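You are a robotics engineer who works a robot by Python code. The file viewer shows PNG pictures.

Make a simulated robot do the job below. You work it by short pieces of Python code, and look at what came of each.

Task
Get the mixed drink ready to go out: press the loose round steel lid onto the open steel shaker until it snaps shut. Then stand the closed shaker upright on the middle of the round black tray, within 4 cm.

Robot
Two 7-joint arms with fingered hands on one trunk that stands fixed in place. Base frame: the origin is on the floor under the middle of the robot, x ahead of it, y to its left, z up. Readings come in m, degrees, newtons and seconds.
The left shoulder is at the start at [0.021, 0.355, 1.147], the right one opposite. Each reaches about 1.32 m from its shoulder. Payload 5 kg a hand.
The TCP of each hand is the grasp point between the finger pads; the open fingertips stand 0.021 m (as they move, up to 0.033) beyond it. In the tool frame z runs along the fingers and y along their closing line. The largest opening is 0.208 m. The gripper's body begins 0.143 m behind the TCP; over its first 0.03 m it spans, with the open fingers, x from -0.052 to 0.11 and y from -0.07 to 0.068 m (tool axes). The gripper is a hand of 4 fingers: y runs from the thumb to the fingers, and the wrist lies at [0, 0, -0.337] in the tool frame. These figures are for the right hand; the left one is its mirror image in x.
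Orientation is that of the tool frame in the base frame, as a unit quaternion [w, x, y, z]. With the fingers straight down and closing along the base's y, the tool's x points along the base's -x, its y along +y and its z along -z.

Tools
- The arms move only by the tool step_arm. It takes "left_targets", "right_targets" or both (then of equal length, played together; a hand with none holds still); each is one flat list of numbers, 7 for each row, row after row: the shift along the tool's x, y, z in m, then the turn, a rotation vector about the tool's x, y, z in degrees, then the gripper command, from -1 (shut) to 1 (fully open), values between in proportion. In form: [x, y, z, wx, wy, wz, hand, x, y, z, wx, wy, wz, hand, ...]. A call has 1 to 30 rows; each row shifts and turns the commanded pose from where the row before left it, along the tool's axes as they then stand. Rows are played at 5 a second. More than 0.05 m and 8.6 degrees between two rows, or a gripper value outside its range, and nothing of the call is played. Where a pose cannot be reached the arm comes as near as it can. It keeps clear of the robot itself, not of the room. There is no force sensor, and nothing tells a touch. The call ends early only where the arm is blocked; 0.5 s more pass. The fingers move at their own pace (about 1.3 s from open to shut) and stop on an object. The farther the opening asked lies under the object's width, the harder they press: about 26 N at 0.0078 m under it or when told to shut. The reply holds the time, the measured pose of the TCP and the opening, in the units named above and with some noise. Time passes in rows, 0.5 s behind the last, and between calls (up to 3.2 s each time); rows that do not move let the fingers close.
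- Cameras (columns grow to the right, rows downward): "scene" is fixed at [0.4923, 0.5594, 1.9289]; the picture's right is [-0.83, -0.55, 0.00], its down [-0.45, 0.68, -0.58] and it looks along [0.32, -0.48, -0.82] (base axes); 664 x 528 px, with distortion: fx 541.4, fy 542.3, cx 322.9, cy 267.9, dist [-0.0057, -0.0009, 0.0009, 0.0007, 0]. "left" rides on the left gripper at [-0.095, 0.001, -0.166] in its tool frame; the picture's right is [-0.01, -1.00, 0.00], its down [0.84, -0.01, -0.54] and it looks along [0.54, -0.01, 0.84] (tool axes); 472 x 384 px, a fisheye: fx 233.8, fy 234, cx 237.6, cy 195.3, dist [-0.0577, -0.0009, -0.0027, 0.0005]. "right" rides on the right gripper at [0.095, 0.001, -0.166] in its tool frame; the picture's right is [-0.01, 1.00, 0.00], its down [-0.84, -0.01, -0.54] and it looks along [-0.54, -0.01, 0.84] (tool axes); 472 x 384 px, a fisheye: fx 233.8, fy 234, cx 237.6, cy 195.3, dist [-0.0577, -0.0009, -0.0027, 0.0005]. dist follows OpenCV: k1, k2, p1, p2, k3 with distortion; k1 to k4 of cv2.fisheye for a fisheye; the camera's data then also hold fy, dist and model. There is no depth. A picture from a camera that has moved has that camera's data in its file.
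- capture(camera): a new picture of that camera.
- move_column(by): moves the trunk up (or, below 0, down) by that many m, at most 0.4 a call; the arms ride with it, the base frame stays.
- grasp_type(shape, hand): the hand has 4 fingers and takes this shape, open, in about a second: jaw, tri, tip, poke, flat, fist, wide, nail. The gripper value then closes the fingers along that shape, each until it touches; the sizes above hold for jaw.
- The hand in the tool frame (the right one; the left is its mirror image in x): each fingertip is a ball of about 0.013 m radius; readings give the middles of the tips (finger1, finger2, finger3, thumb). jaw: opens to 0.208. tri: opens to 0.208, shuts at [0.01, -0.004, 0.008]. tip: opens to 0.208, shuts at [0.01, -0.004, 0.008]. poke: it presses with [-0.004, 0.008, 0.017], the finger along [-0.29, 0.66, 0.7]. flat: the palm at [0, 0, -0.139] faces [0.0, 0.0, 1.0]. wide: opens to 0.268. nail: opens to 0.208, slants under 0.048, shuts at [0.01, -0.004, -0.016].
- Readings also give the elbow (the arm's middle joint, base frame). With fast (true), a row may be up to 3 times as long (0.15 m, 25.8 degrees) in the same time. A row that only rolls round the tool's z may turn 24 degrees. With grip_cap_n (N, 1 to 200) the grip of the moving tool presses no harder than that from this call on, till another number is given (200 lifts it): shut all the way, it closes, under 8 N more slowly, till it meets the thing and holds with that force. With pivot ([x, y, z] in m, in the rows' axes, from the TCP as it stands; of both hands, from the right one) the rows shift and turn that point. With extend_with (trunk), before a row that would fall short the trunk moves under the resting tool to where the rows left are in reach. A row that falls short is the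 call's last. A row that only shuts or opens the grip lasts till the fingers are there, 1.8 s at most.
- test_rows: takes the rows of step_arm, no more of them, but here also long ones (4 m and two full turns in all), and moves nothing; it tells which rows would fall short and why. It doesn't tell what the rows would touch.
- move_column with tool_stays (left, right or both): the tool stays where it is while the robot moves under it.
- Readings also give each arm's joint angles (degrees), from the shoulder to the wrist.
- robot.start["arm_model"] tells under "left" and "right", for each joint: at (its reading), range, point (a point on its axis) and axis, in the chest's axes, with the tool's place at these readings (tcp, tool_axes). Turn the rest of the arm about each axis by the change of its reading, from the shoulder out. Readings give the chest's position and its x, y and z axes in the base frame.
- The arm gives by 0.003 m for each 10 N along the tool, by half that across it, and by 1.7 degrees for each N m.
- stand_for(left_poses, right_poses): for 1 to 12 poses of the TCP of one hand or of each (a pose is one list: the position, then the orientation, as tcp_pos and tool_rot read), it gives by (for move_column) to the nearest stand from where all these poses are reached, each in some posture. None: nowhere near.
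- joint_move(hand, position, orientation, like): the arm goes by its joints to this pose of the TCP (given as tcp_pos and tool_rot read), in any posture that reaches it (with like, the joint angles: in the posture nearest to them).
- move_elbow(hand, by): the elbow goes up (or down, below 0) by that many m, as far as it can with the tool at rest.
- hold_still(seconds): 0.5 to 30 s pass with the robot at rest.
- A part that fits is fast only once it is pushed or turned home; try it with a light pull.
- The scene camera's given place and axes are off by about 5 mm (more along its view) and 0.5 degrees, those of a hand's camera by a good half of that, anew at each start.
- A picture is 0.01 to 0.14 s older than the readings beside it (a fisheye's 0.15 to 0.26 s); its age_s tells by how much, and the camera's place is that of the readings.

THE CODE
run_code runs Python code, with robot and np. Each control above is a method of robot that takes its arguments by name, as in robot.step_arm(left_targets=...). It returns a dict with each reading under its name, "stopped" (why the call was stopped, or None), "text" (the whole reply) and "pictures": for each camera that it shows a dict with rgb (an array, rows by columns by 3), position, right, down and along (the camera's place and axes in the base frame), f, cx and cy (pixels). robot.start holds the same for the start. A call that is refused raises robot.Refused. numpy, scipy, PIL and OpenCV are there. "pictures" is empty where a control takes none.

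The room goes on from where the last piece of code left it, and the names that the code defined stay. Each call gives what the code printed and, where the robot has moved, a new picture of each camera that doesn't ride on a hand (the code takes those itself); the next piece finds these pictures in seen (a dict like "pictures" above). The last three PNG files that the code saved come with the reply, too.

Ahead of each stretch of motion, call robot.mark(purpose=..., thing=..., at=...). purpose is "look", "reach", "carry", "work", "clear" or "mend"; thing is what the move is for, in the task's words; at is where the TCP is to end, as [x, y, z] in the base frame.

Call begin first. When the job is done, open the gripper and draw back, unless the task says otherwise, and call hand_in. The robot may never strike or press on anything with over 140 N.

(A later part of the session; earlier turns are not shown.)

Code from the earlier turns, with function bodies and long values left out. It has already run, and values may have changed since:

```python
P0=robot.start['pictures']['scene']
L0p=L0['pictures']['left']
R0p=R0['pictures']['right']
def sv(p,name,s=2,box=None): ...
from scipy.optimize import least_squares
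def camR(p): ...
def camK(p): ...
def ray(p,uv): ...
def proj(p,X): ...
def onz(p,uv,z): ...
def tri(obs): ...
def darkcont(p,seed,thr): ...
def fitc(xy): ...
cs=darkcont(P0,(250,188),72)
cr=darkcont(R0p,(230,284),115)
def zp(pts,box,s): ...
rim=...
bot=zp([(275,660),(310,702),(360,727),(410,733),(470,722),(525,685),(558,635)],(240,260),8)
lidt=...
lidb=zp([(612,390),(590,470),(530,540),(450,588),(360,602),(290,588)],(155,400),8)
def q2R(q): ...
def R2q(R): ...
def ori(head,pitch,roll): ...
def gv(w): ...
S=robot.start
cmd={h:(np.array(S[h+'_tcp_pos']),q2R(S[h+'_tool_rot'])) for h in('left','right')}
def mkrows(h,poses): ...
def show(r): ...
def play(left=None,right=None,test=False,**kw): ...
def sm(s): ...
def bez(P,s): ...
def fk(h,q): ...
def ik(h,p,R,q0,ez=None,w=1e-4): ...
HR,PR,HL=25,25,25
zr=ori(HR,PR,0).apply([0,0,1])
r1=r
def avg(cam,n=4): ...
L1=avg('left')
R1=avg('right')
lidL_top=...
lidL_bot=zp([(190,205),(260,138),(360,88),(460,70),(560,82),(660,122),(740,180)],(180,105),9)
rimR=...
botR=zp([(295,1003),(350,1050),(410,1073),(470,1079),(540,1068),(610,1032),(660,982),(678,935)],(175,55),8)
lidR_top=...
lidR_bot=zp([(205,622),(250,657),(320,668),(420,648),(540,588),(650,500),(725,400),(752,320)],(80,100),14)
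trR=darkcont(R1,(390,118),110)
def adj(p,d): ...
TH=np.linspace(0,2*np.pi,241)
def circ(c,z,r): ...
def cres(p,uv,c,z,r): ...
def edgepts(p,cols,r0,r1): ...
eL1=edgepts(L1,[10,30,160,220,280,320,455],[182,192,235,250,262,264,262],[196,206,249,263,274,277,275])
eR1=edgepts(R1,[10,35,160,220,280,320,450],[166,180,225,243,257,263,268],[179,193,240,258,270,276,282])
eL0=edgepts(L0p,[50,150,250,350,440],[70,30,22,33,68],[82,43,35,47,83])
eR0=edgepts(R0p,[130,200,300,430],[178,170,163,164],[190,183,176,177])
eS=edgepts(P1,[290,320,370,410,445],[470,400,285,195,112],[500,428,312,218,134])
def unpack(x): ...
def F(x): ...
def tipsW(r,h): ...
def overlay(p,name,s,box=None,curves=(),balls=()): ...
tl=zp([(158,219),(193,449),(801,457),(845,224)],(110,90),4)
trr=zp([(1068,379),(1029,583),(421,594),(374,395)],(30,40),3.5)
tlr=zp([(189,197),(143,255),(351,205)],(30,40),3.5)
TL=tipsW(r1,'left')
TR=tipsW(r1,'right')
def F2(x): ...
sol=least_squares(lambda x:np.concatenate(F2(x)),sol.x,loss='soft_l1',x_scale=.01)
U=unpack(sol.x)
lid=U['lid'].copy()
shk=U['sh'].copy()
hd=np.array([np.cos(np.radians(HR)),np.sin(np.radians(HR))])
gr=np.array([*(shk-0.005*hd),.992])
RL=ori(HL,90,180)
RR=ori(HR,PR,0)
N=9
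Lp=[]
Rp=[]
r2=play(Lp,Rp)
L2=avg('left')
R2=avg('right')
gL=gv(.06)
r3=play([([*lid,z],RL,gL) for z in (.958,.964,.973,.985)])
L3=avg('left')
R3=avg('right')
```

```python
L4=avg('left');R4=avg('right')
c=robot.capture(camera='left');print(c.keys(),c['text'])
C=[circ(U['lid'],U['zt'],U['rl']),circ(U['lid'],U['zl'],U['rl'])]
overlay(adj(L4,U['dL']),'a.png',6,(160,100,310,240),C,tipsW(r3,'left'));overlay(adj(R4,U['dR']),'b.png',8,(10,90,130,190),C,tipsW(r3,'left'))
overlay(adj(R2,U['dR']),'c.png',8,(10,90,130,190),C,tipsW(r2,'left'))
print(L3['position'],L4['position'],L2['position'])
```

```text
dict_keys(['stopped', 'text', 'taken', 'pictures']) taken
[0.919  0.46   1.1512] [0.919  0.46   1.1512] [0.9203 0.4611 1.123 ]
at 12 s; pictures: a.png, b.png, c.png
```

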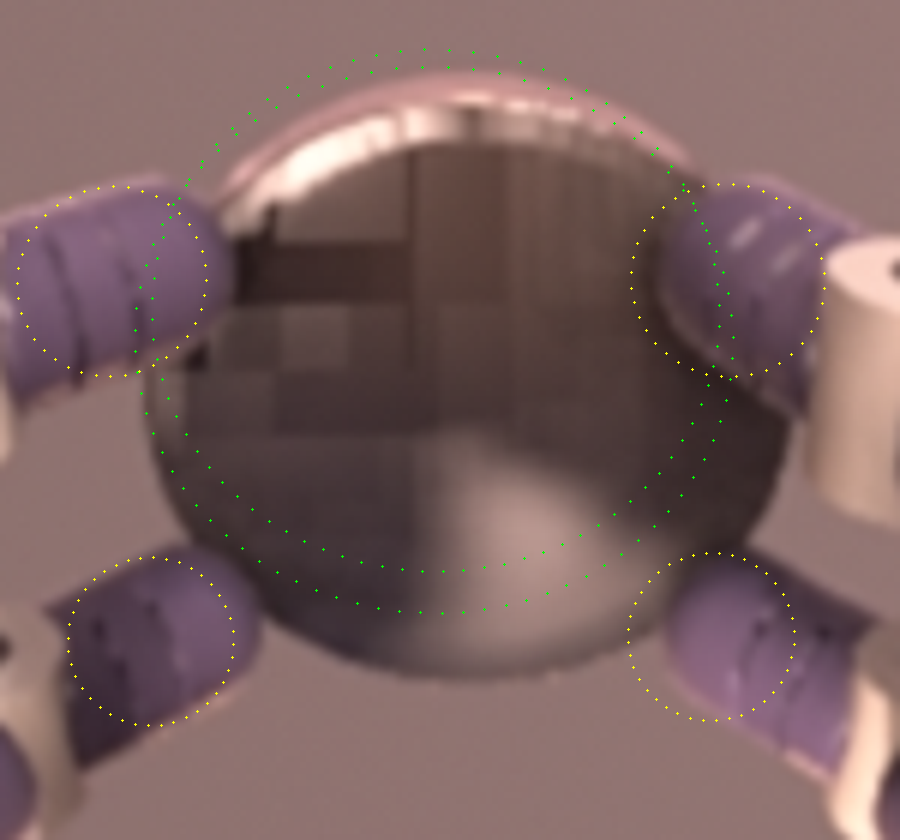

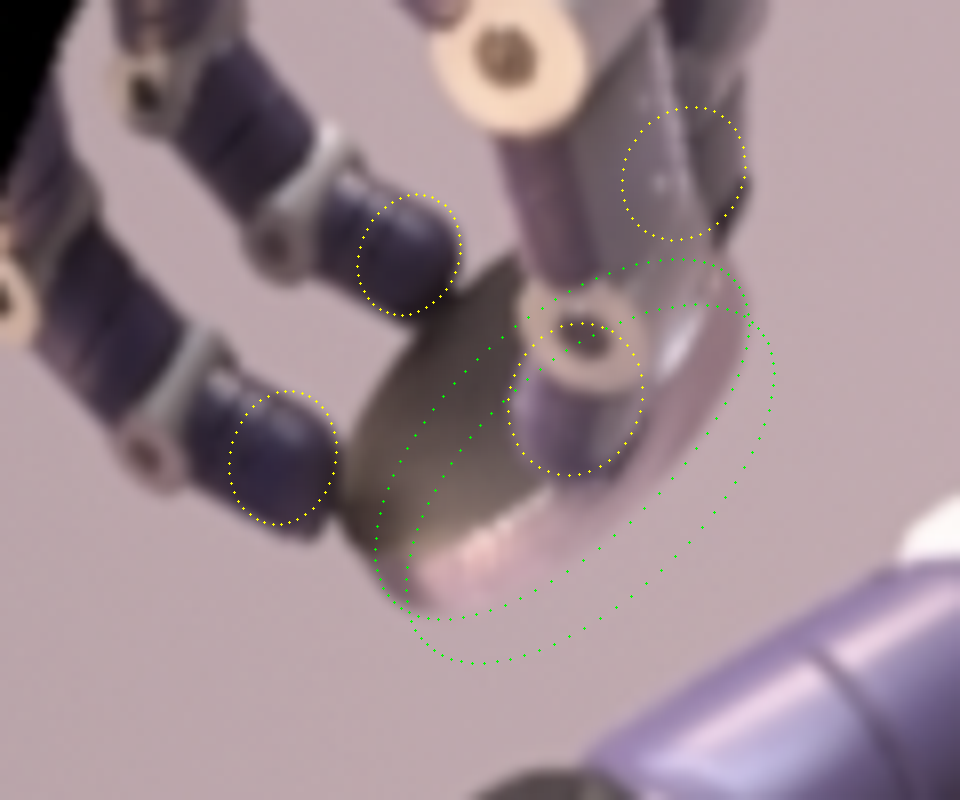

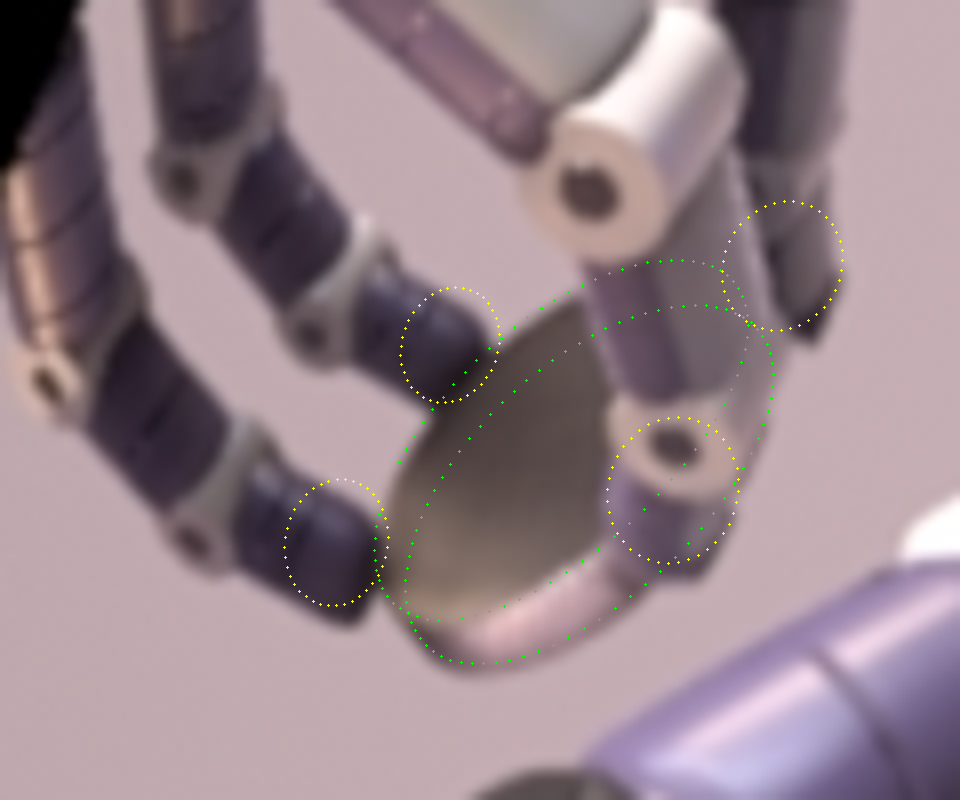

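```python
def intool(p,pos,R):
    return R.inv().apply(np.array(p['position'])-pos),R.inv().apply(camR(p))
for nm,p,r,h in(('L0',L0p,S,'left'),('L1',L1,r1,'left'),('L2',L2,r2,'left'),('L4',L4,r3,'left'),('R0',R0p,S,'right'),('R1',R1,r1,'right'),('R2',R2,r2,'right'),('R4',R4,r3,'right')):
    a,b=intool(p,np.array(r[h+'_tcp_pos']),q2R(r[h+'_tool_rot']));print(nm,a,b.ravel(), 'fk',fk(h,r[h+'_joint angles'])[0], r[h+'_tcp_pos'])
print(r3['text'])
sv(L4,'a.png',7,(170,100,305,225));sv(R4,'b.png',12,(35,105,115,175))
```

```text
L0 [-0.0961  0.0026 -0.1648] [-0.013  -0.9999 -0.0004  0.8424 -0.0107 -0.5388  0.5388 -0.0074  0.8424] fk [0.509  0.2569 1.2531] [0.5102, 0.2567, 1.2516]
L1 [-0.0936  0.0047 -0.1657] [-0.0152 -0.9999  0.0018  0.8424 -0.0138 -0.5387  0.5387 -0.0066  0.8425] fk [0.8452 0.4209 1.0191] [0.8476, 0.4207, 1.0199]
L2 [-0.0945  0.0026 -0.1652] [-0.0144 -0.9999 -0.0004  0.843  -0.0119 -0.5379  0.5378 -0.0081  0.843 ] fk [0.834  0.4181 0.9577] [0.8351, 0.4183, 0.9583]
L4 [-0.0955  0.0013 -0.1648] [-0.0163 -0.9999  0.0013  0.8435 -0.0144 -0.5369  0.5368 -0.0077  0.8437] fk [0.8327 0.4173 0.986 ] [0.8323, 0.4183, 0.9868]
R0 [ 0.0951  0.0007 -0.1664] [-0.0153  0.9999  0.0012 -0.8428 -0.0122 -0.5381 -0.538  -0.0092  0.8429] fk [ 0.6473 -0.1869  1.1975] [0.6483, -0.1866, 1.1969]
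R1 [ 0.0946  0.0022 -0.167 ] [-0.0143  0.9999 -0.0021 -0.8429 -0.0132 -0.5379 -0.5378 -0.0059  0.843 ] fk [0.7318 0.0867 1.0504] [0.7336, 0.0875, 1.0507]
R2 [ 0.0954  0.0012 -0.1664] [-0.0142  0.9999 -0.0017 -0.8415 -0.0129 -0.5401 -0.54   -0.0062  0.8416] fk [0.8302 0.1366 0.9916] [0.8305, 0.1364, 0.9913]
R4 [ 0.0954  0.0012 -0.1664] [-0.014   0.9999 -0.0015 -0.8415 -0.0125 -0.5401 -0.5401 -0.0063  0.8416] fk [0.8302 0.1366 0.9916] [0.8305, 0.1365, 0.9913]
time_s: 12.2
left_tcp_pos: [0.8323, 0.4183, 0.9868]
left_tool_rot: [-0.002, -0.215, 0.977, -0.001]
left_opening: 0.063
left_shape: jaw
left_fingertips: [[-0.029, 0.0416, 0.0073], [0.0297, 0.0416, 0.0067], [0.0289, -0.0451, 0.0089], [-0.0303, -0.041, 0.0064]]
left_joint angles: [113.2, 37.5, -109.3, 72.4, -71.1, 91.1, -33.1]
left_elbow: [0.4159, 0.64, 1.3024]
right_tcp_pos: [0.8305, 0.1365, 0.9913]
right_tool_rot: [-0.116, 0.824, 0.185, 0.523]
right_opening: 0.076
right_shape: jaw
right_fingertips: [[0.0288, 0.0488, 0.0071], [-0.029, 0.0481, 0.0065], [-0.029, -0.0489, 0.0082], [0.0306, -0.0509, 0.0074]]
right_joint angles: [115.6, 9.5, -118.8, 106.6, -148.5, 53.4, 17.8]
right_elbow: [0.4877, -0.4091, 1.3497]
left joints allow a turn about the tool's z of: [140.0, -210.0]
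trunk travel left (down, up): [-0.525, 0.096]
chest position: [0.0008, 0.0002, 1.1478]
chest axes: [[1.0, 0.0, -0.0029], [0.0, 1.0, 0.0], [0.0029, 0.0, 1.0]]
at 12 s; pictures: a.png, b.png
```

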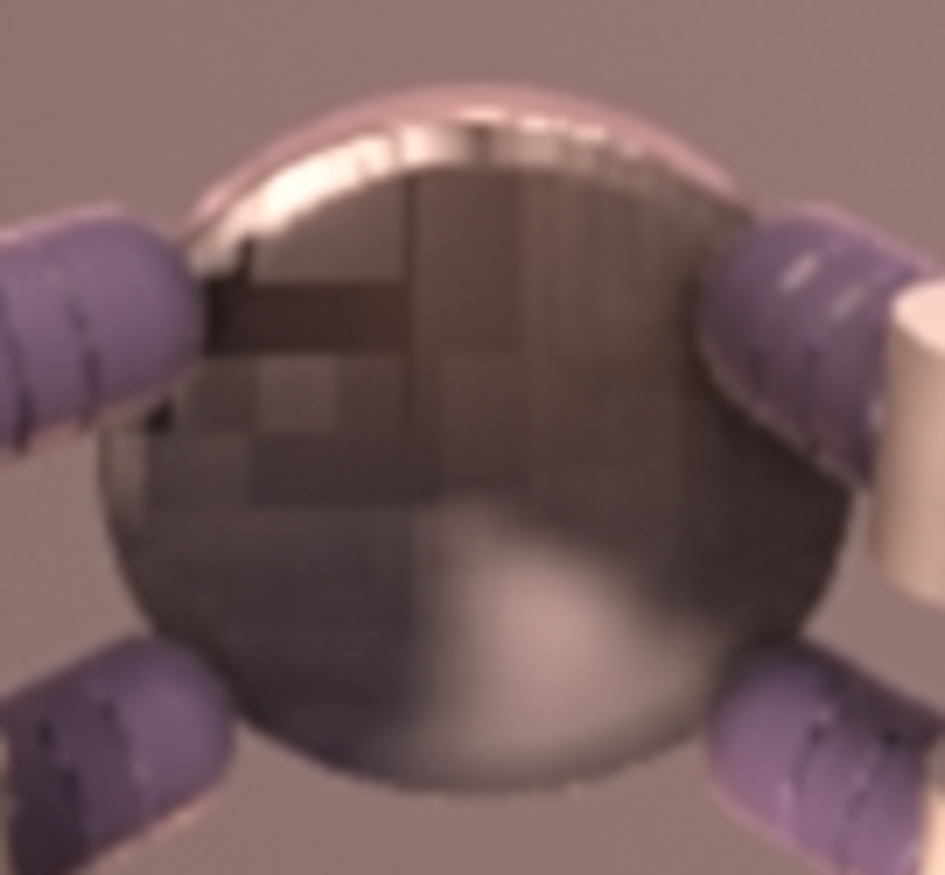

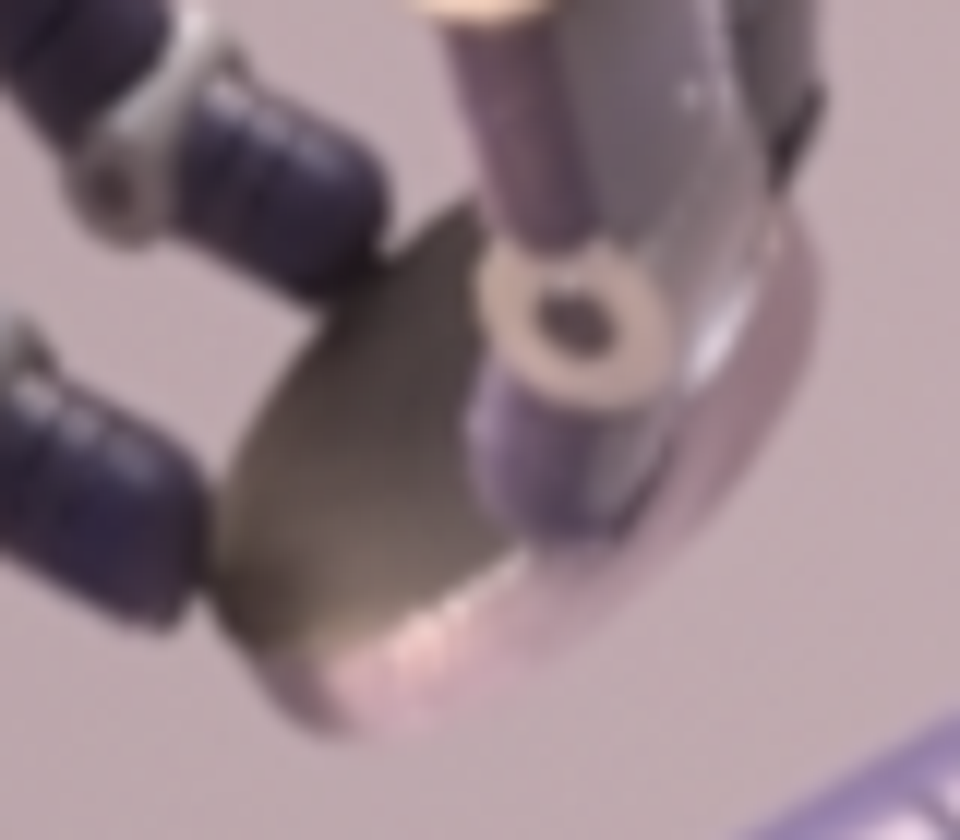

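```python
def mkcam(p,h,pos,R,d=np.zeros(6)):
    t=np.array([-.095,.001,-.166]) if h=='left' else np.array([.095,.001,-.166])
    M=np.array([[-.0147,-.9999,.0006],[.8428,-.0127,-.538],[.538,-.0075,.8429]]) if h=='left' else np.array([[-.0145,.9999,-.001],[-.8422,-.0127,-.539],[-.539,-.007,.8423]])
    p2=dict(p);p2['position']=np.array(pos)+R.apply(t);p2['right'],p2['down'],p2['along']=R.apply(M)
    return adj(p2,d)
def tpose(r,h,p=None):
    a=fk(h,r[h+'_joint angles']);return (np.array(r[h+'_tcp_pos'])+a[0]+[.001,.0003,0])/2,q2R(r[h+'_tool_rot'])
def FB(x,extra=None):
    u=unpack(x);e=x[34:].reshape(-1,3)
    s=adj(P0,u['dS'])
    pl,Rl=tpose(r1,'left');pl=pl+e[0];pr,Rr=tpose(r1,'right');pr=pr+e[1]
    l=mkcam(L1,'left',pl,Rl,u['dL']);rr=mkcam(R1,'right',pr,Rr,u['dR'])
    r0=mkcam(R0p,'right',*tpose(S,'right'),u['dR']);l0=mkcam(L0p,'left',*tpose(S,'left'),u['dL'])
    o=[cres(s,lidt,u['lid'],u['zl'],u['rl']),cres(s,lidb,u['lid'],u['zt'],u['rl']),cres(l,lidL_top,u['lid'],u['zl'],u['rl']),cres(l,lidL_bot,u['lid'],u['zt'],u['rl']),
       cres(rr,lidR_top,u['lid'],u['zl'],u['rl']),cres(rr,lidR_bot,u['lid'],u['zt'],u['rl']),
       cres(s,rim,u['sh'],u['zs'],u['rs']),cres(rr,rimR,u['sh'],u['zs'],u['rs']),cres(s,bot,u['sh'],u['zt']+.002,u['rb']),cres(rr,botR,u['sh'],u['zt']+.002,u['rb'])]
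    o=[a/.4 for a in o]
    for p,c in((s,cs),(r0,cr),(rr,trR)): o.append(cres(p,c[::len(c)//12],u['tr'],u['ztr'],u['rtr'])/1.0)
    for p,ee in((l,eL1),(rr,eR1),(l0,eL0),(r0,eR0),(s,eS)):
        X=onz(p,ee,u['zt']);d=np.linalg.norm(X-p['position'],axis=1)
        o.append((X[:,0]-u['e'][0]-u['e'][1]*X[:,1])/(d/p['f']*1.0))
    o+= [u['dS'][:3]/[.004,.004,.008],u['dS'][3:]/np.radians(.4),u['dL'][:3]/.0025,u['dL'][3:]/np.radians(.3),u['dR'][:3]/.0025,u['dR'][3:]/np.radians(.3),e.ravel()/.0007]
    TL=pl+Rl.apply(r1['left_fingertips']);TR=pr+Rr.apply(r1['right_fingertips'])
    return o+[(proj(l,TL)-tl).ravel()/1.0,(proj(rr,TR)-trr).ravel()/1.0,(proj(rr,TL[:3])-tlr).ravel()/.8]
solB=least_squares(lambda x:np.concatenate(FB(x)),np.r_[sol.x,np.zeros(6)],loss='soft_l1',x_scale=.01)
V=unpack(solB.x);print(V,solB.x[34:]);print([round(float(np.sqrt(np.mean(a**2))),2) for a in FB(solB.x)])
def cres3(p,uv,c,n,r):
    n=n/np.linalg.norm(n);d=ray(p,uv);X=p['position']+d*(((c-p['position'])@n)/(d@n))[:,None]
    v=X-c;v/=np.linalg.norm(v,axis=1,keepdims=True);Y=c+r*v;T=np.cross(n,v)
    a=proj(p,Y);t=proj(p,Y+1e-4*T)-a;t/=np.linalg.norm(t,axis=1,keepdims=True)
    return (uv-a)[:,0]*t[:,1]-(uv-a)[:,1]*t[:,0]
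def circ3(c,n,r):
    n=n/np.linalg.norm(n);e1=np.cross([0,1,0],n);e1/=np.linalg.norm(e1);e2=np.cross(n,e1);return c+r*(np.outer(np.cos(TH),e1)+np.outer(np.sin(TH),e2))
l4=mkcam(L4,'left',*tpose(r3,'left'),V['dL']);r4=mkcam(R4,'right',*tpose(r3,'right'),V['dR'])
a_top=zp([(98,480),(118,560),(150,620),(250,725),(350,775),(470,796),(580,785),(700,727),(810,610),(850,510)],(170,100),7)
a_bot=zp([(205,200),(290,133),(390,92),(480,80),(570,93),(660,130),(730,180)],(170,100),7)
b_top=zp([(470,197),(400,250),(300,345),(235,450),(208,540),(215,600),(275,655),(380,632),(450,598),(520,555)],(35,105),12)
b_bot=zp([(300,728),(350,745),(440,725),(550,665),(660,570),(760,450),(812,350),(822,280)],(35,105),12)
HLID=V['zl']-V['zt']
def FL(x):
    n=np.array([x[3],x[4],1]);n/=np.linalg.norm(n);c=x[:3]
    return np.r_[cres3(l4,a_top,c+HLID*n,n,V['rl']),cres3(l4,a_bot,c,n,V['rl']),cres3(r4,b_top,c+HLID*n,n,V['rl']),cres3(r4,b_bot,c,n,V['rl'])]
s4=least_squares(FL,[*lid,.95,0,0],x_scale=.01);print(s4.x,np.degrees(s4.x[3:]),s4.fun.round(1),tpose(r3,'left')[0])
n=np.array([*s4.x[3:],1]);C=[circ3(s4.x[:3],n,V['rl']),circ3(s4.x[:3]+HLID*n,n,V['rl'])]
T4=tpose(r3,'left')[0]+tpose(r3,'left')[1].apply(r3['left_fingertips']);print(T4)
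overlay(l4,'a.png',6,(160,100,310,240),C,T4);overlay(r4,'b.png',8,(10,90,130,190),C,T4)
```

```text
{'lid': array([0.8343, 0.4184]), 'rl': np.float64(0.048993244250646946), 'zt': np.float64(0.9315485818192887), 'zl': np.float64(0.9454815839607148), 'sh': array([0.8356, 0.1406]), 'zs': np.float64(1.0799995603983137), 'rs': np.float64(0.045474938517716286), 'rb': np.float64(0.03916729873039084), 'tr': array([ 1.1619, -0.1413]), 'ztr': np.float64(0.9514611251191515), 'rtr': np.float64(0.17581124828575428), 'e': array([ 0.7376, -0.2   ]), 'dS': array([ 0.0027, -0.0012, -0.0027, -0.0007,  0.006 , -0.0038]), 'dL': array([ 0.0033,  0.0042, -0.0001,  0.0026, -0.0005, -0.0008]), 'dR': array([ 0.0015, -0.0017,  0.0035,  0.0004,  0.0005,  0.0026])} [ 0.     -0.0001  0.0001  0.0012  0.0003  0.    ]
[0.37, 0.68, 0.45, 0.96, 0.77, 0.78, 0.48, 0.82, 0.35, 0.39, 0.6, 0.91, 1.44, 0.56, 0.37, 0.4, 0.82, 0.71, 0.47, 0.59, 1.24, 0.31, 0.96, 0.29, 0.72, 0.63, 0.59, 0.22]
[ 0.834   0.4144  0.9507  0.0285 -0.0052] [ 1.6332 -0.2962] [-0.9 -0.5 -0.1 -0.3 -0.5 -0.7 -1.1 -0.5 -0.4 -0.6 -0.5 -0.4 -0.7 -1.  -0.7 -0.4 -0.5 -0.1  0.  -0.2  0.1  0.4  0.6 -0.2  0.3  0.4  0.3 -0.7 -1.5 -1.3 -1.
 -0.4 -0.1 -0.   0. ] [0.833  0.4179 0.9864]
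[[0.8418 0.4678 0.9789]
 [0.7886 0.4432 0.9798]
 [0.8257 0.3648 0.9777]
 [0.8777 0.3934 0.9799]]
at 12 s; pictures: a.png, b.png
```

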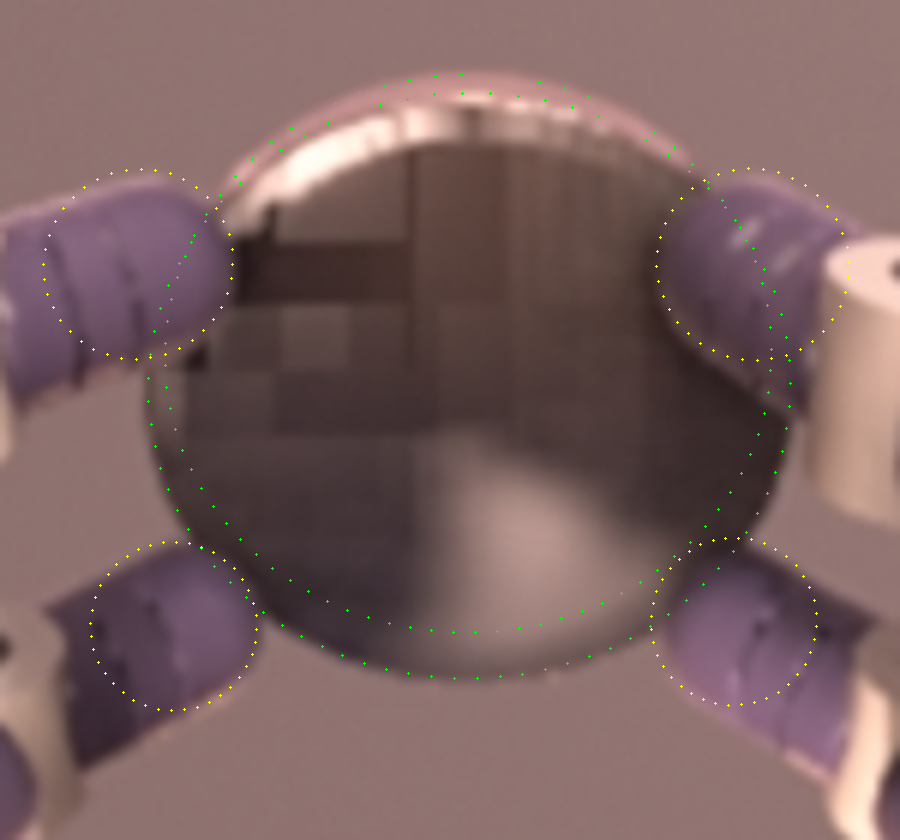

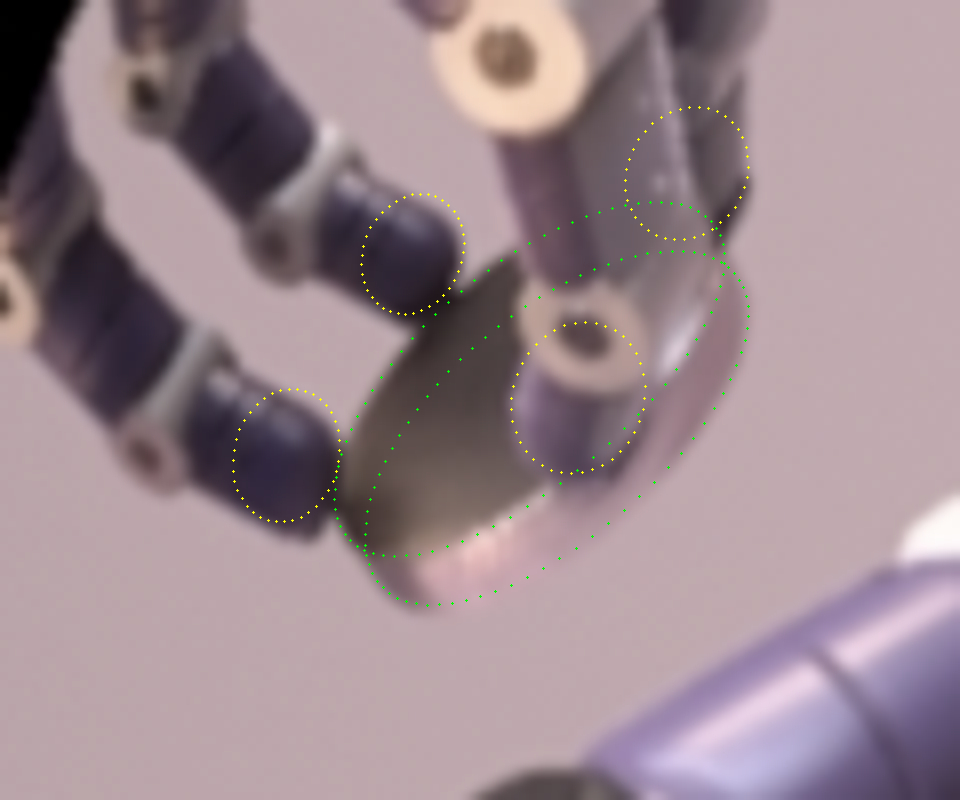

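```python
print(L4['age_s'],R4['age_s'])
r5=robot.hold_still(seconds=.5);show(r5)
L5=avg('left');R5=avg('right')
C=[circ(V['lid'],V['zt'],V['rl']),circ(V['lid'],V['zl'],V['rl'])]
l5=mkcam(L5,'left',*tpose(r5,'left'),V['dL']);r5c=mkcam(R5,'right',*tpose(r5,'right'),V['dR'])
overlay(l5,'a.png',6,(160,100,310,240),C,tipsW(r5,'left'));overlay(r5c,'b.png',8,(10,90,130,190),C,tipsW(r5,'left'))
```

```text
0.243 0.191
t 12.8 stopped None
left [0.8324, 0.4184, 0.9864] err [-0.0021  0.0004  0.0014] [0.06 0.25 0.18] open 0.0632 
  tips [[-0.0288, 0.0409, 0.0082], [0.0291, 0.0421, 0.0084], [0.0289, -0.0451, 0.0089], [-0.0303, -0.041, 0.0064]] 
  q [113.2, 37.4, -109.4, 72.4, -71.1, 91.1, -33.1] elbow [0.4187, 0.6359, 1.3035]
right [0.8305, 0.1365, 0.9913] err [-0.     -0.0016 -0.0007] [ 0.14 -0.22 -0.22] open 0.076 
  tips [[0.0288, 0.0488, 0.0071], [-0.029, 0.0481, 0.0065], [-0.029, -0.0489, 0.0082], [0.0306, -0.0509, 0.0074]] 
  q [115.6, 9.5, -118.8, 106.6, -148.4, 53.4, 17.8] elbow [0.4877, -0.4091, 1.3497]
at 13 s; pictures: scene, a.png, b.png
```

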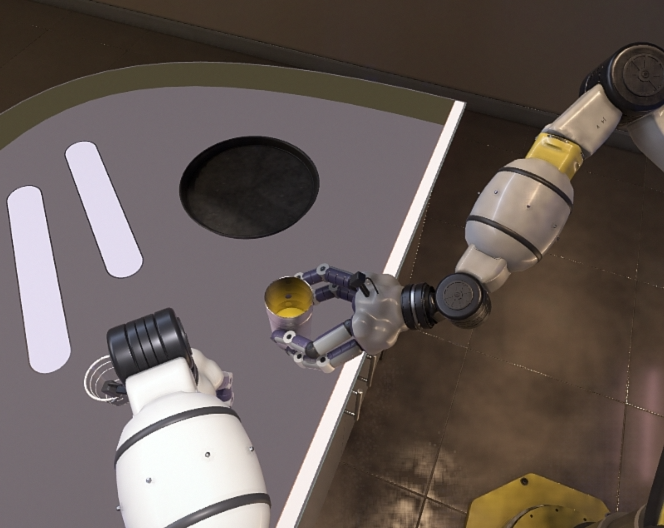

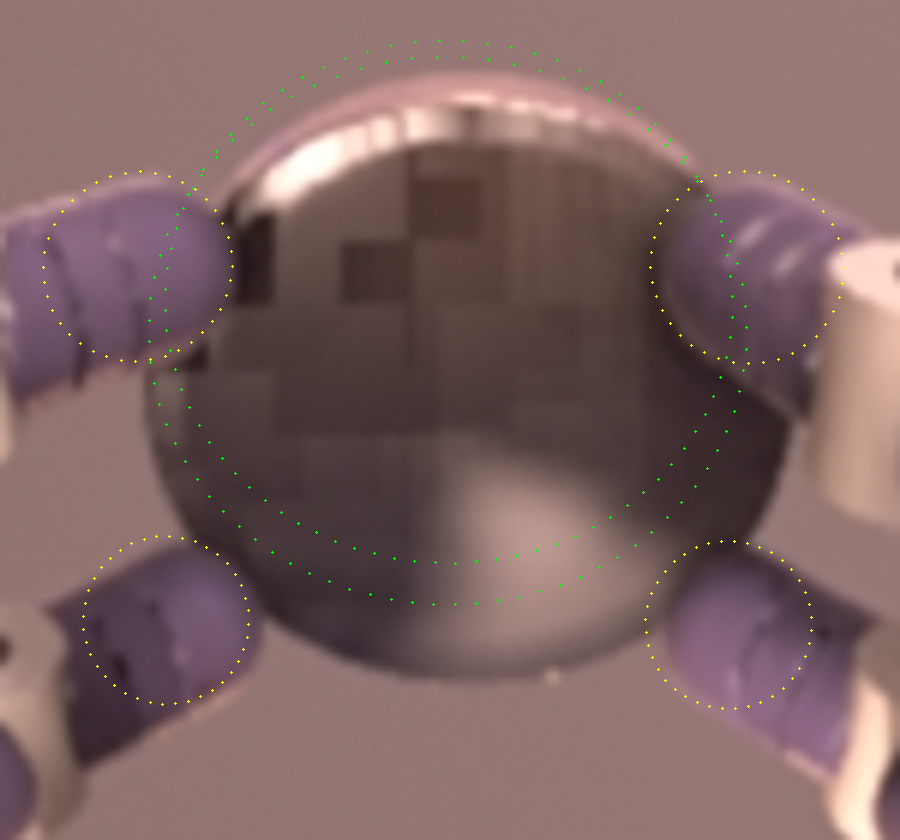

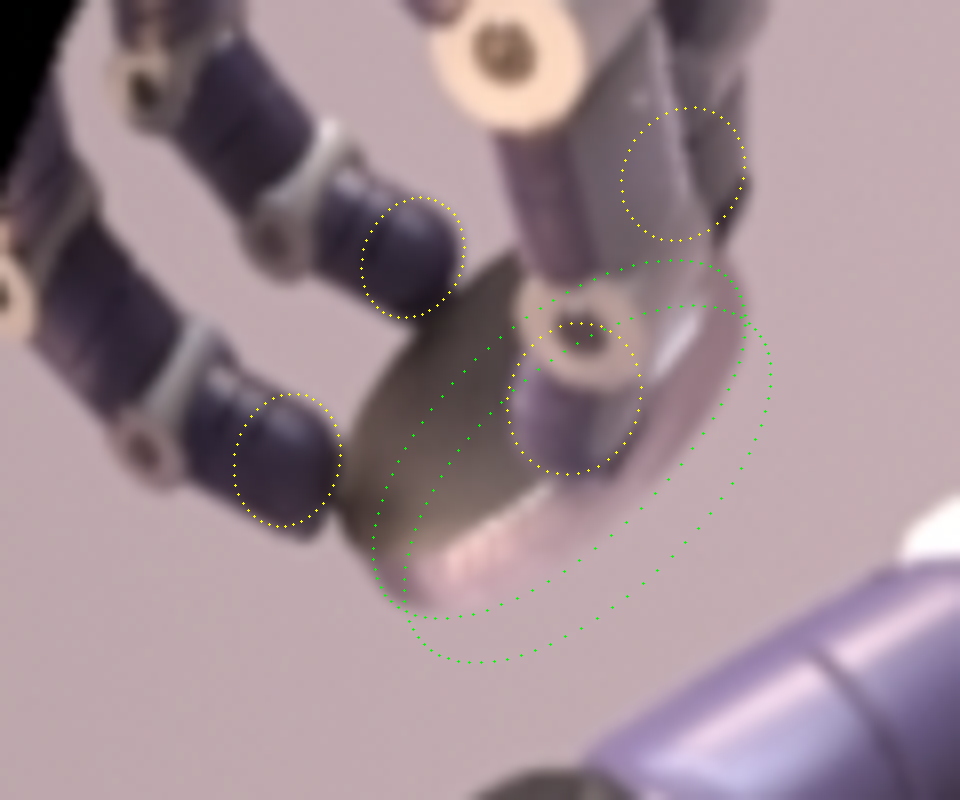

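```python
rimR3=zp([(62,315),(80,245),(135,175),(220,118),(330,73),(440,56),(540,53),(650,68),(770,112),(860,180),(905,255),(908,305),(872,380),(790,440),(680,483),(560,507),(450,513),(320,500),(200,467),(110,415),(75,365)],(135,45),5)
botR3=zp([(345,935),(385,985),(440,1018),(510,1031),(580,1017),(640,975),(680,915)],(135,45),5)
def FS(x):
    n=np.array([x[3],x[4],1]);n/=np.linalg.norm(n);c=x[:3]
    return np.r_[cres3(r4,rimR3,c,n,x[5]),cres3(r4,botR3,c-n*(V['zs']-V['zt']-.002),n,V['rb']),(x[2]-V['zs'])/.0007]
sS=least_squares(FS,[*shk,1.08,0,0,.0455],x_scale=.01);print(sS.x,sS.fun.round(1))
off=s4.x[:3]-cmd['left'][0];print('lid bottom centre - cmd',off,' - meas',s4.x[:3]-tpose(r3,'left')[0])
tgt=np.array([sS.x[0]-.0003,sS.x[1]+.0037,1.080+.012+.035])
N=16;p0=cmd['left'][0]
Lp=[(bez([p0,p0+[0,0,.15],[.835,.33,1.17],[*tgt[:2],1.165],tgt],sm(i/N)),RL,gL) for i in range(1,N+1)]
print(np.array([p[0] for p in Lp]))
t=play(Lp,test=True)
```

```text
[ 0.8338  0.1393  1.0802 -0.0092 -0.0021  0.0459] [-0.   0.2  0.   0.1 -0.6 -0.1 -0.2 -0.3 -0.1  0.3  0.1  0.  -0.2  0.2  0.1 -0.2 -0.2  0.2  0.2 -0.3  0.1  1.1  0.3 -0.4 -0.9 -0.7  0.4  1.   0.3]
lid bottom centre - cmd [-0.0005 -0.0035 -0.0343]  - meas [ 0.001  -0.0035 -0.0357]
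[[0.8345 0.4179 0.9917]
 [0.8345 0.417  1.0095]
 [0.8345 0.4134 1.0347]
 [0.8346 0.4051 1.063 ]
 [0.8346 0.3899 1.0906]
 [0.8346 0.3667 1.1146]
 [0.8345 0.3358 1.1332]
 [0.8344 0.299  1.1458]
 [0.8342 0.2598 1.1523]
 [0.834  0.2221 1.1537]
 [0.8338 0.1899 1.1511]
 [0.8336 0.1662 1.1458]
 [0.8335 0.1517 1.1393]
 [0.8335 0.145  1.1332]
 [0.8335 0.1431 1.1287]
 [0.8335 0.143  1.127 ]]
left 16 0.03983494283361799 0.0
every row is in reach
left fingertips at the last pose, as now bent (base frame): [[0.842, 0.193, 1.12], [0.79, 0.168, 1.12], [0.826, 0.09, 1.12], [0.878, 0.119, 1.121]]
at 13 s; pictures: scene
```

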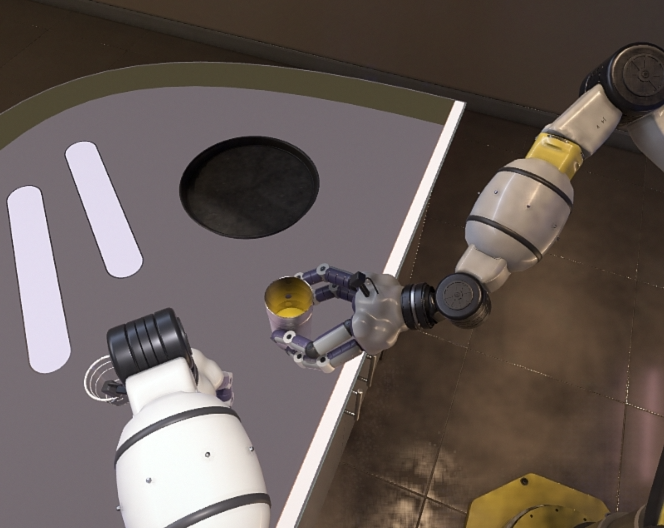

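```python
N=18
Lp=[(bez([p0,p0+[0,0,.15],[.835,.33,1.17],[*tgt[:2],1.165],tgt],sm(i/N)),RL,gL) for i in range(1,N+1)]
robot.mark(purpose='carry',thing='round steel lid',at=[float(v) for v in tgt])
r6=play(Lp)
L6=avg('left');R6=avg('right');P6=avg('scene')
sv(L6,'a.png',4,(120,80,360,290));sv(R6,'b.png',4,(100,0,370,240));sv(R6,'c.png',2)
```

```text
t 16.7 stopped None
left [0.8326, 0.1443, 1.1274] err [-0.0009  0.0013  0.0004] [-0.05  0.22  0.18] open 0.0632 
  tips [[-0.0287, 0.0419, 0.008], [0.029, 0.04, 0.0068], [0.0294, -0.0451, 0.0077], [-0.0306, -0.0434, 0.0068]] 
  q [118.0, 12.6, -104.2, 56.3, -63.1, 99.0, -22.7] elbow [0.4727, 0.4329, 1.3774]
right [0.8304, 0.1365, 0.9913] err [-0.0001 -0.0016 -0.0007] [ 0.14 -0.22 -0.22] open 0.076 
  tips [[0.0288, 0.0488, 0.0071], [-0.029, 0.0481, 0.0065], [-0.029, -0.0489, 0.0082], [0.0306, -0.0509, 0.0074]] 
  q [115.6, 9.5, -118.8, 106.6, -148.4, 53.4, 17.7] elbow [0.4877, -0.4091, 1.3497]
at 17 s; pictures: scene, a.png, b.png, c.png
```

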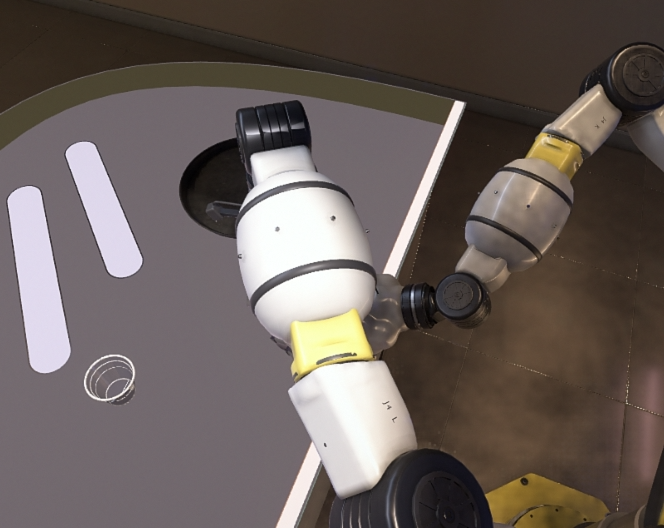

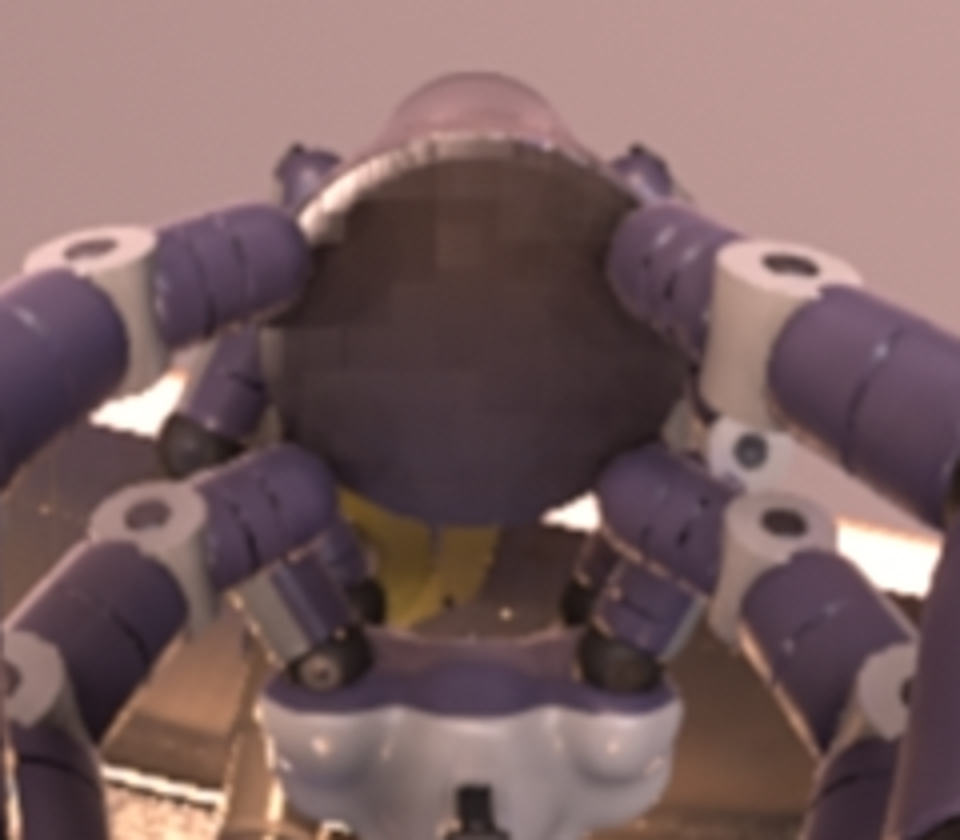

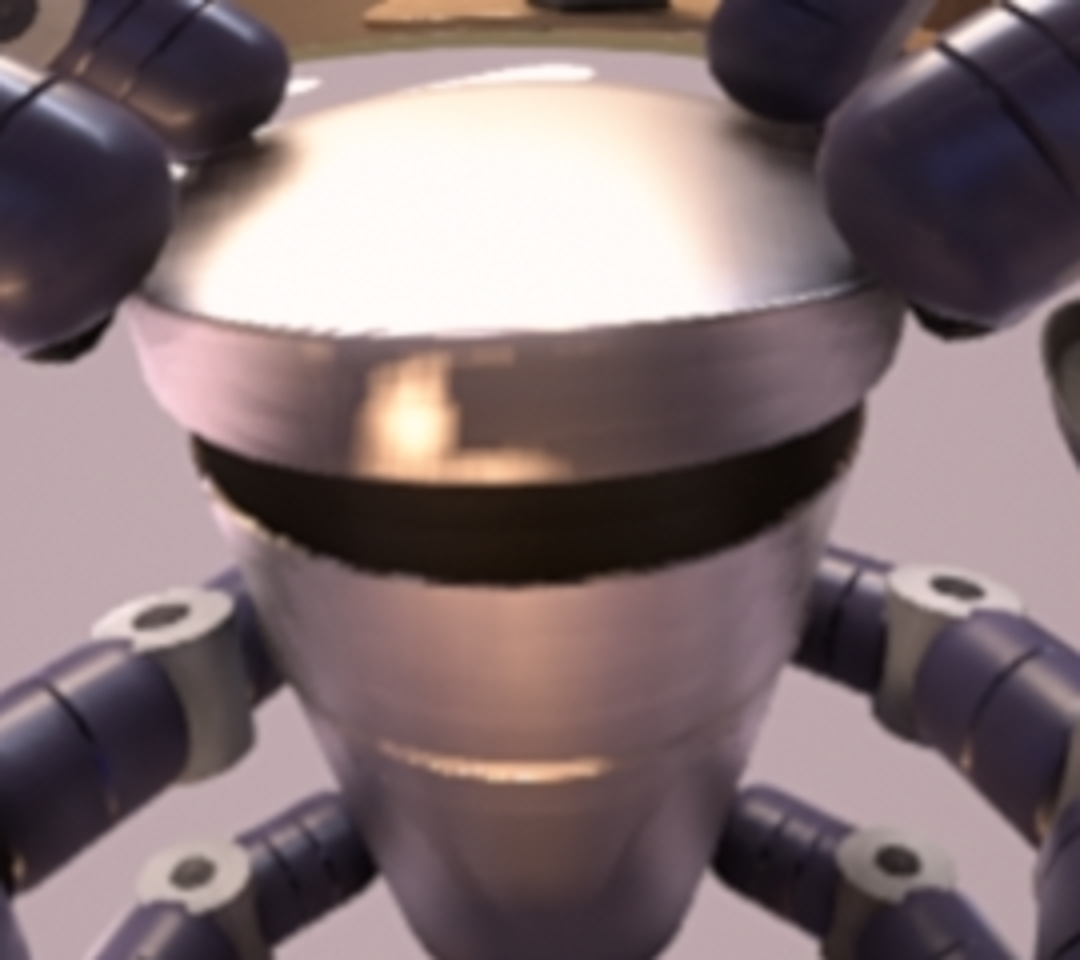

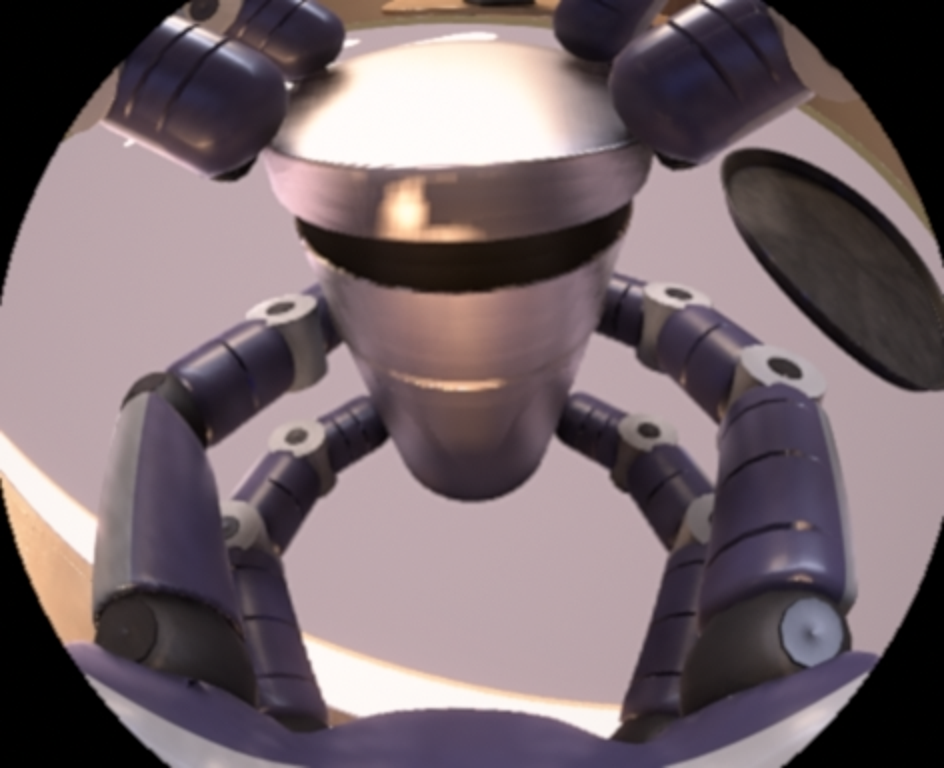

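```python
l6=mkcam(L6,'left',*tpose(r6,'left'),V['dL']);r6c=mkcam(R6,'right',*tpose(r3,'right'),V['dR'])
c_top=zp([(135,294),(170,310),(220,322),(300,333),(400,338),(500,336),(600,330),(700,318),(790,304),(850,289)],(100,0),4)
c_bot=zp([(146,378),(165,410),(200,435),(260,460),(340,478),(440,487),(540,485),(640,474),(740,452),(820,424),(865,398),(893,360)],(100,0),4)
d_top=zp([(272,370),(282,420),(345,488),(400,513),(470,526),(540,518),(590,495),(665,425),(688,375)],(120,80),4)
d_top2=zp([(310,207),(360,163),(420,141),(480,134),(540,143),(600,170),(630,195)],(120,80),4)
def FL6(x,w=1):
    n=np.array([x[3],x[4],1]);n/=np.linalg.norm(n);c=x[:3]
    return np.r_[cres3(r6c,c_top,c+x[5]*n,n,x[6]),cres3(r6c,c_bot,c,n,x[6]),w*cres3(l6,d_top,c+x[5]*n,n,x[6]),w*cres3(l6,d_top2,c+x[5]*n,n,x[6]),(x[6]-.0493)/.0005]
for w in(0,.5,1):
    s6=least_squares(FL6,[*shk,1.092,0,0,.014,.049],x_scale=.01,args=(w,));print(w,s6.x,np.degrees(s6.x[3:5]),s6.fun.round(1),np.sqrt(np.diag(np.linalg.inv(s6.jac.T@s6.jac)))*.5)
n=np.array([*s6.x[3:5],1]);C=[circ3(s6.x[:3],n,s6.x[6]),circ3(s6.x[:3]+s6.x[5]*n,n,s6.x[6]),circ3(sS.x[:3],np.array([*sS.x[3:5],1]),sS.x[5]),circ(sS.x[:2]+[.0013,.0003],V['zt']+.002,V['rb'])]
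T6=tpose(r6,'left')[0]+tpose(r6,'left')[1].apply(r6['left_fingertips'])
overlay(l6,'a.png',6,(160,80,320,240),C,T6);overlay(r6c,'b.png',4,(100,0,370,260),C,T6);print(sS.x,tpose(r6,'left')[0])
```

```text
0 [ 0.8361  0.1411  1.0948 -0.0251 -0.0108  0.0162  0.0493] [-1.439  -0.6182] [ 0.3  0.3  0.4 -0.1 -0.5 -0.4 -0.2  0.4  0.2 -0.1  0.1 -0.4 -0.1 -0.1 -0.1 -0.2  0.1  0.3  0.5 -0.  -0.6  0.2  0.   0.   0.   0.   0.   0.   0.   0.   0.
 -0.  -0.  -0.  -0.  -0.  -0.  -0.  -0. ] [0.0007 0.0004 0.0014 0.0208 0.0102 0.0002 0.0002]
0.5 [0.8367 0.1414 1.0919 0.0175 0.0107 0.0159 0.0491] [1.0021 0.6155] [ 0.1  0.6  0.6 -0.  -0.6 -0.5 -0.4  0.4  0.4  0.3 -0.9 -0.5  0.1  0.1 -0.1 -0.3 -0.1  0.2  0.6  0.2 -0.5 -0.3  1.4  0.3  0.4  0.6  0.5  0.3  0.5  0.1 -0.2
  0.5  0.1  0.2  0.1  0.1 -0.   0.1 -0.4] [0.0003 0.0002 0.0005 0.01   0.0056 0.0002 0.0002]
1 [0.8365 0.1411 1.0912 0.0296 0.0199 0.0158 0.0488] [1.6946 1.1382] [-0.1  0.7  0.8  0.1 -0.5 -0.6 -0.4  0.3  0.4  0.3 -1.6 -0.8  0.   0.1 -0.2 -0.4 -0.2  0.1  0.6  0.3 -0.3 -0.3  2.1 -0.1  0.2  0.8  0.7  0.4  0.7 -0.1 -0.8
  0.7 -0.   0.4  0.2  0.1 -0.1  0.1 -1. ] [0.0002 0.0002 0.0003 0.0079 0.0046 0.0002 0.0001]
[ 0.8338  0.1393  1.0802 -0.0092 -0.0021  0.0459] [0.8335 0.1442 1.1274]
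at 17 s; pictures: a.png, b.png
```

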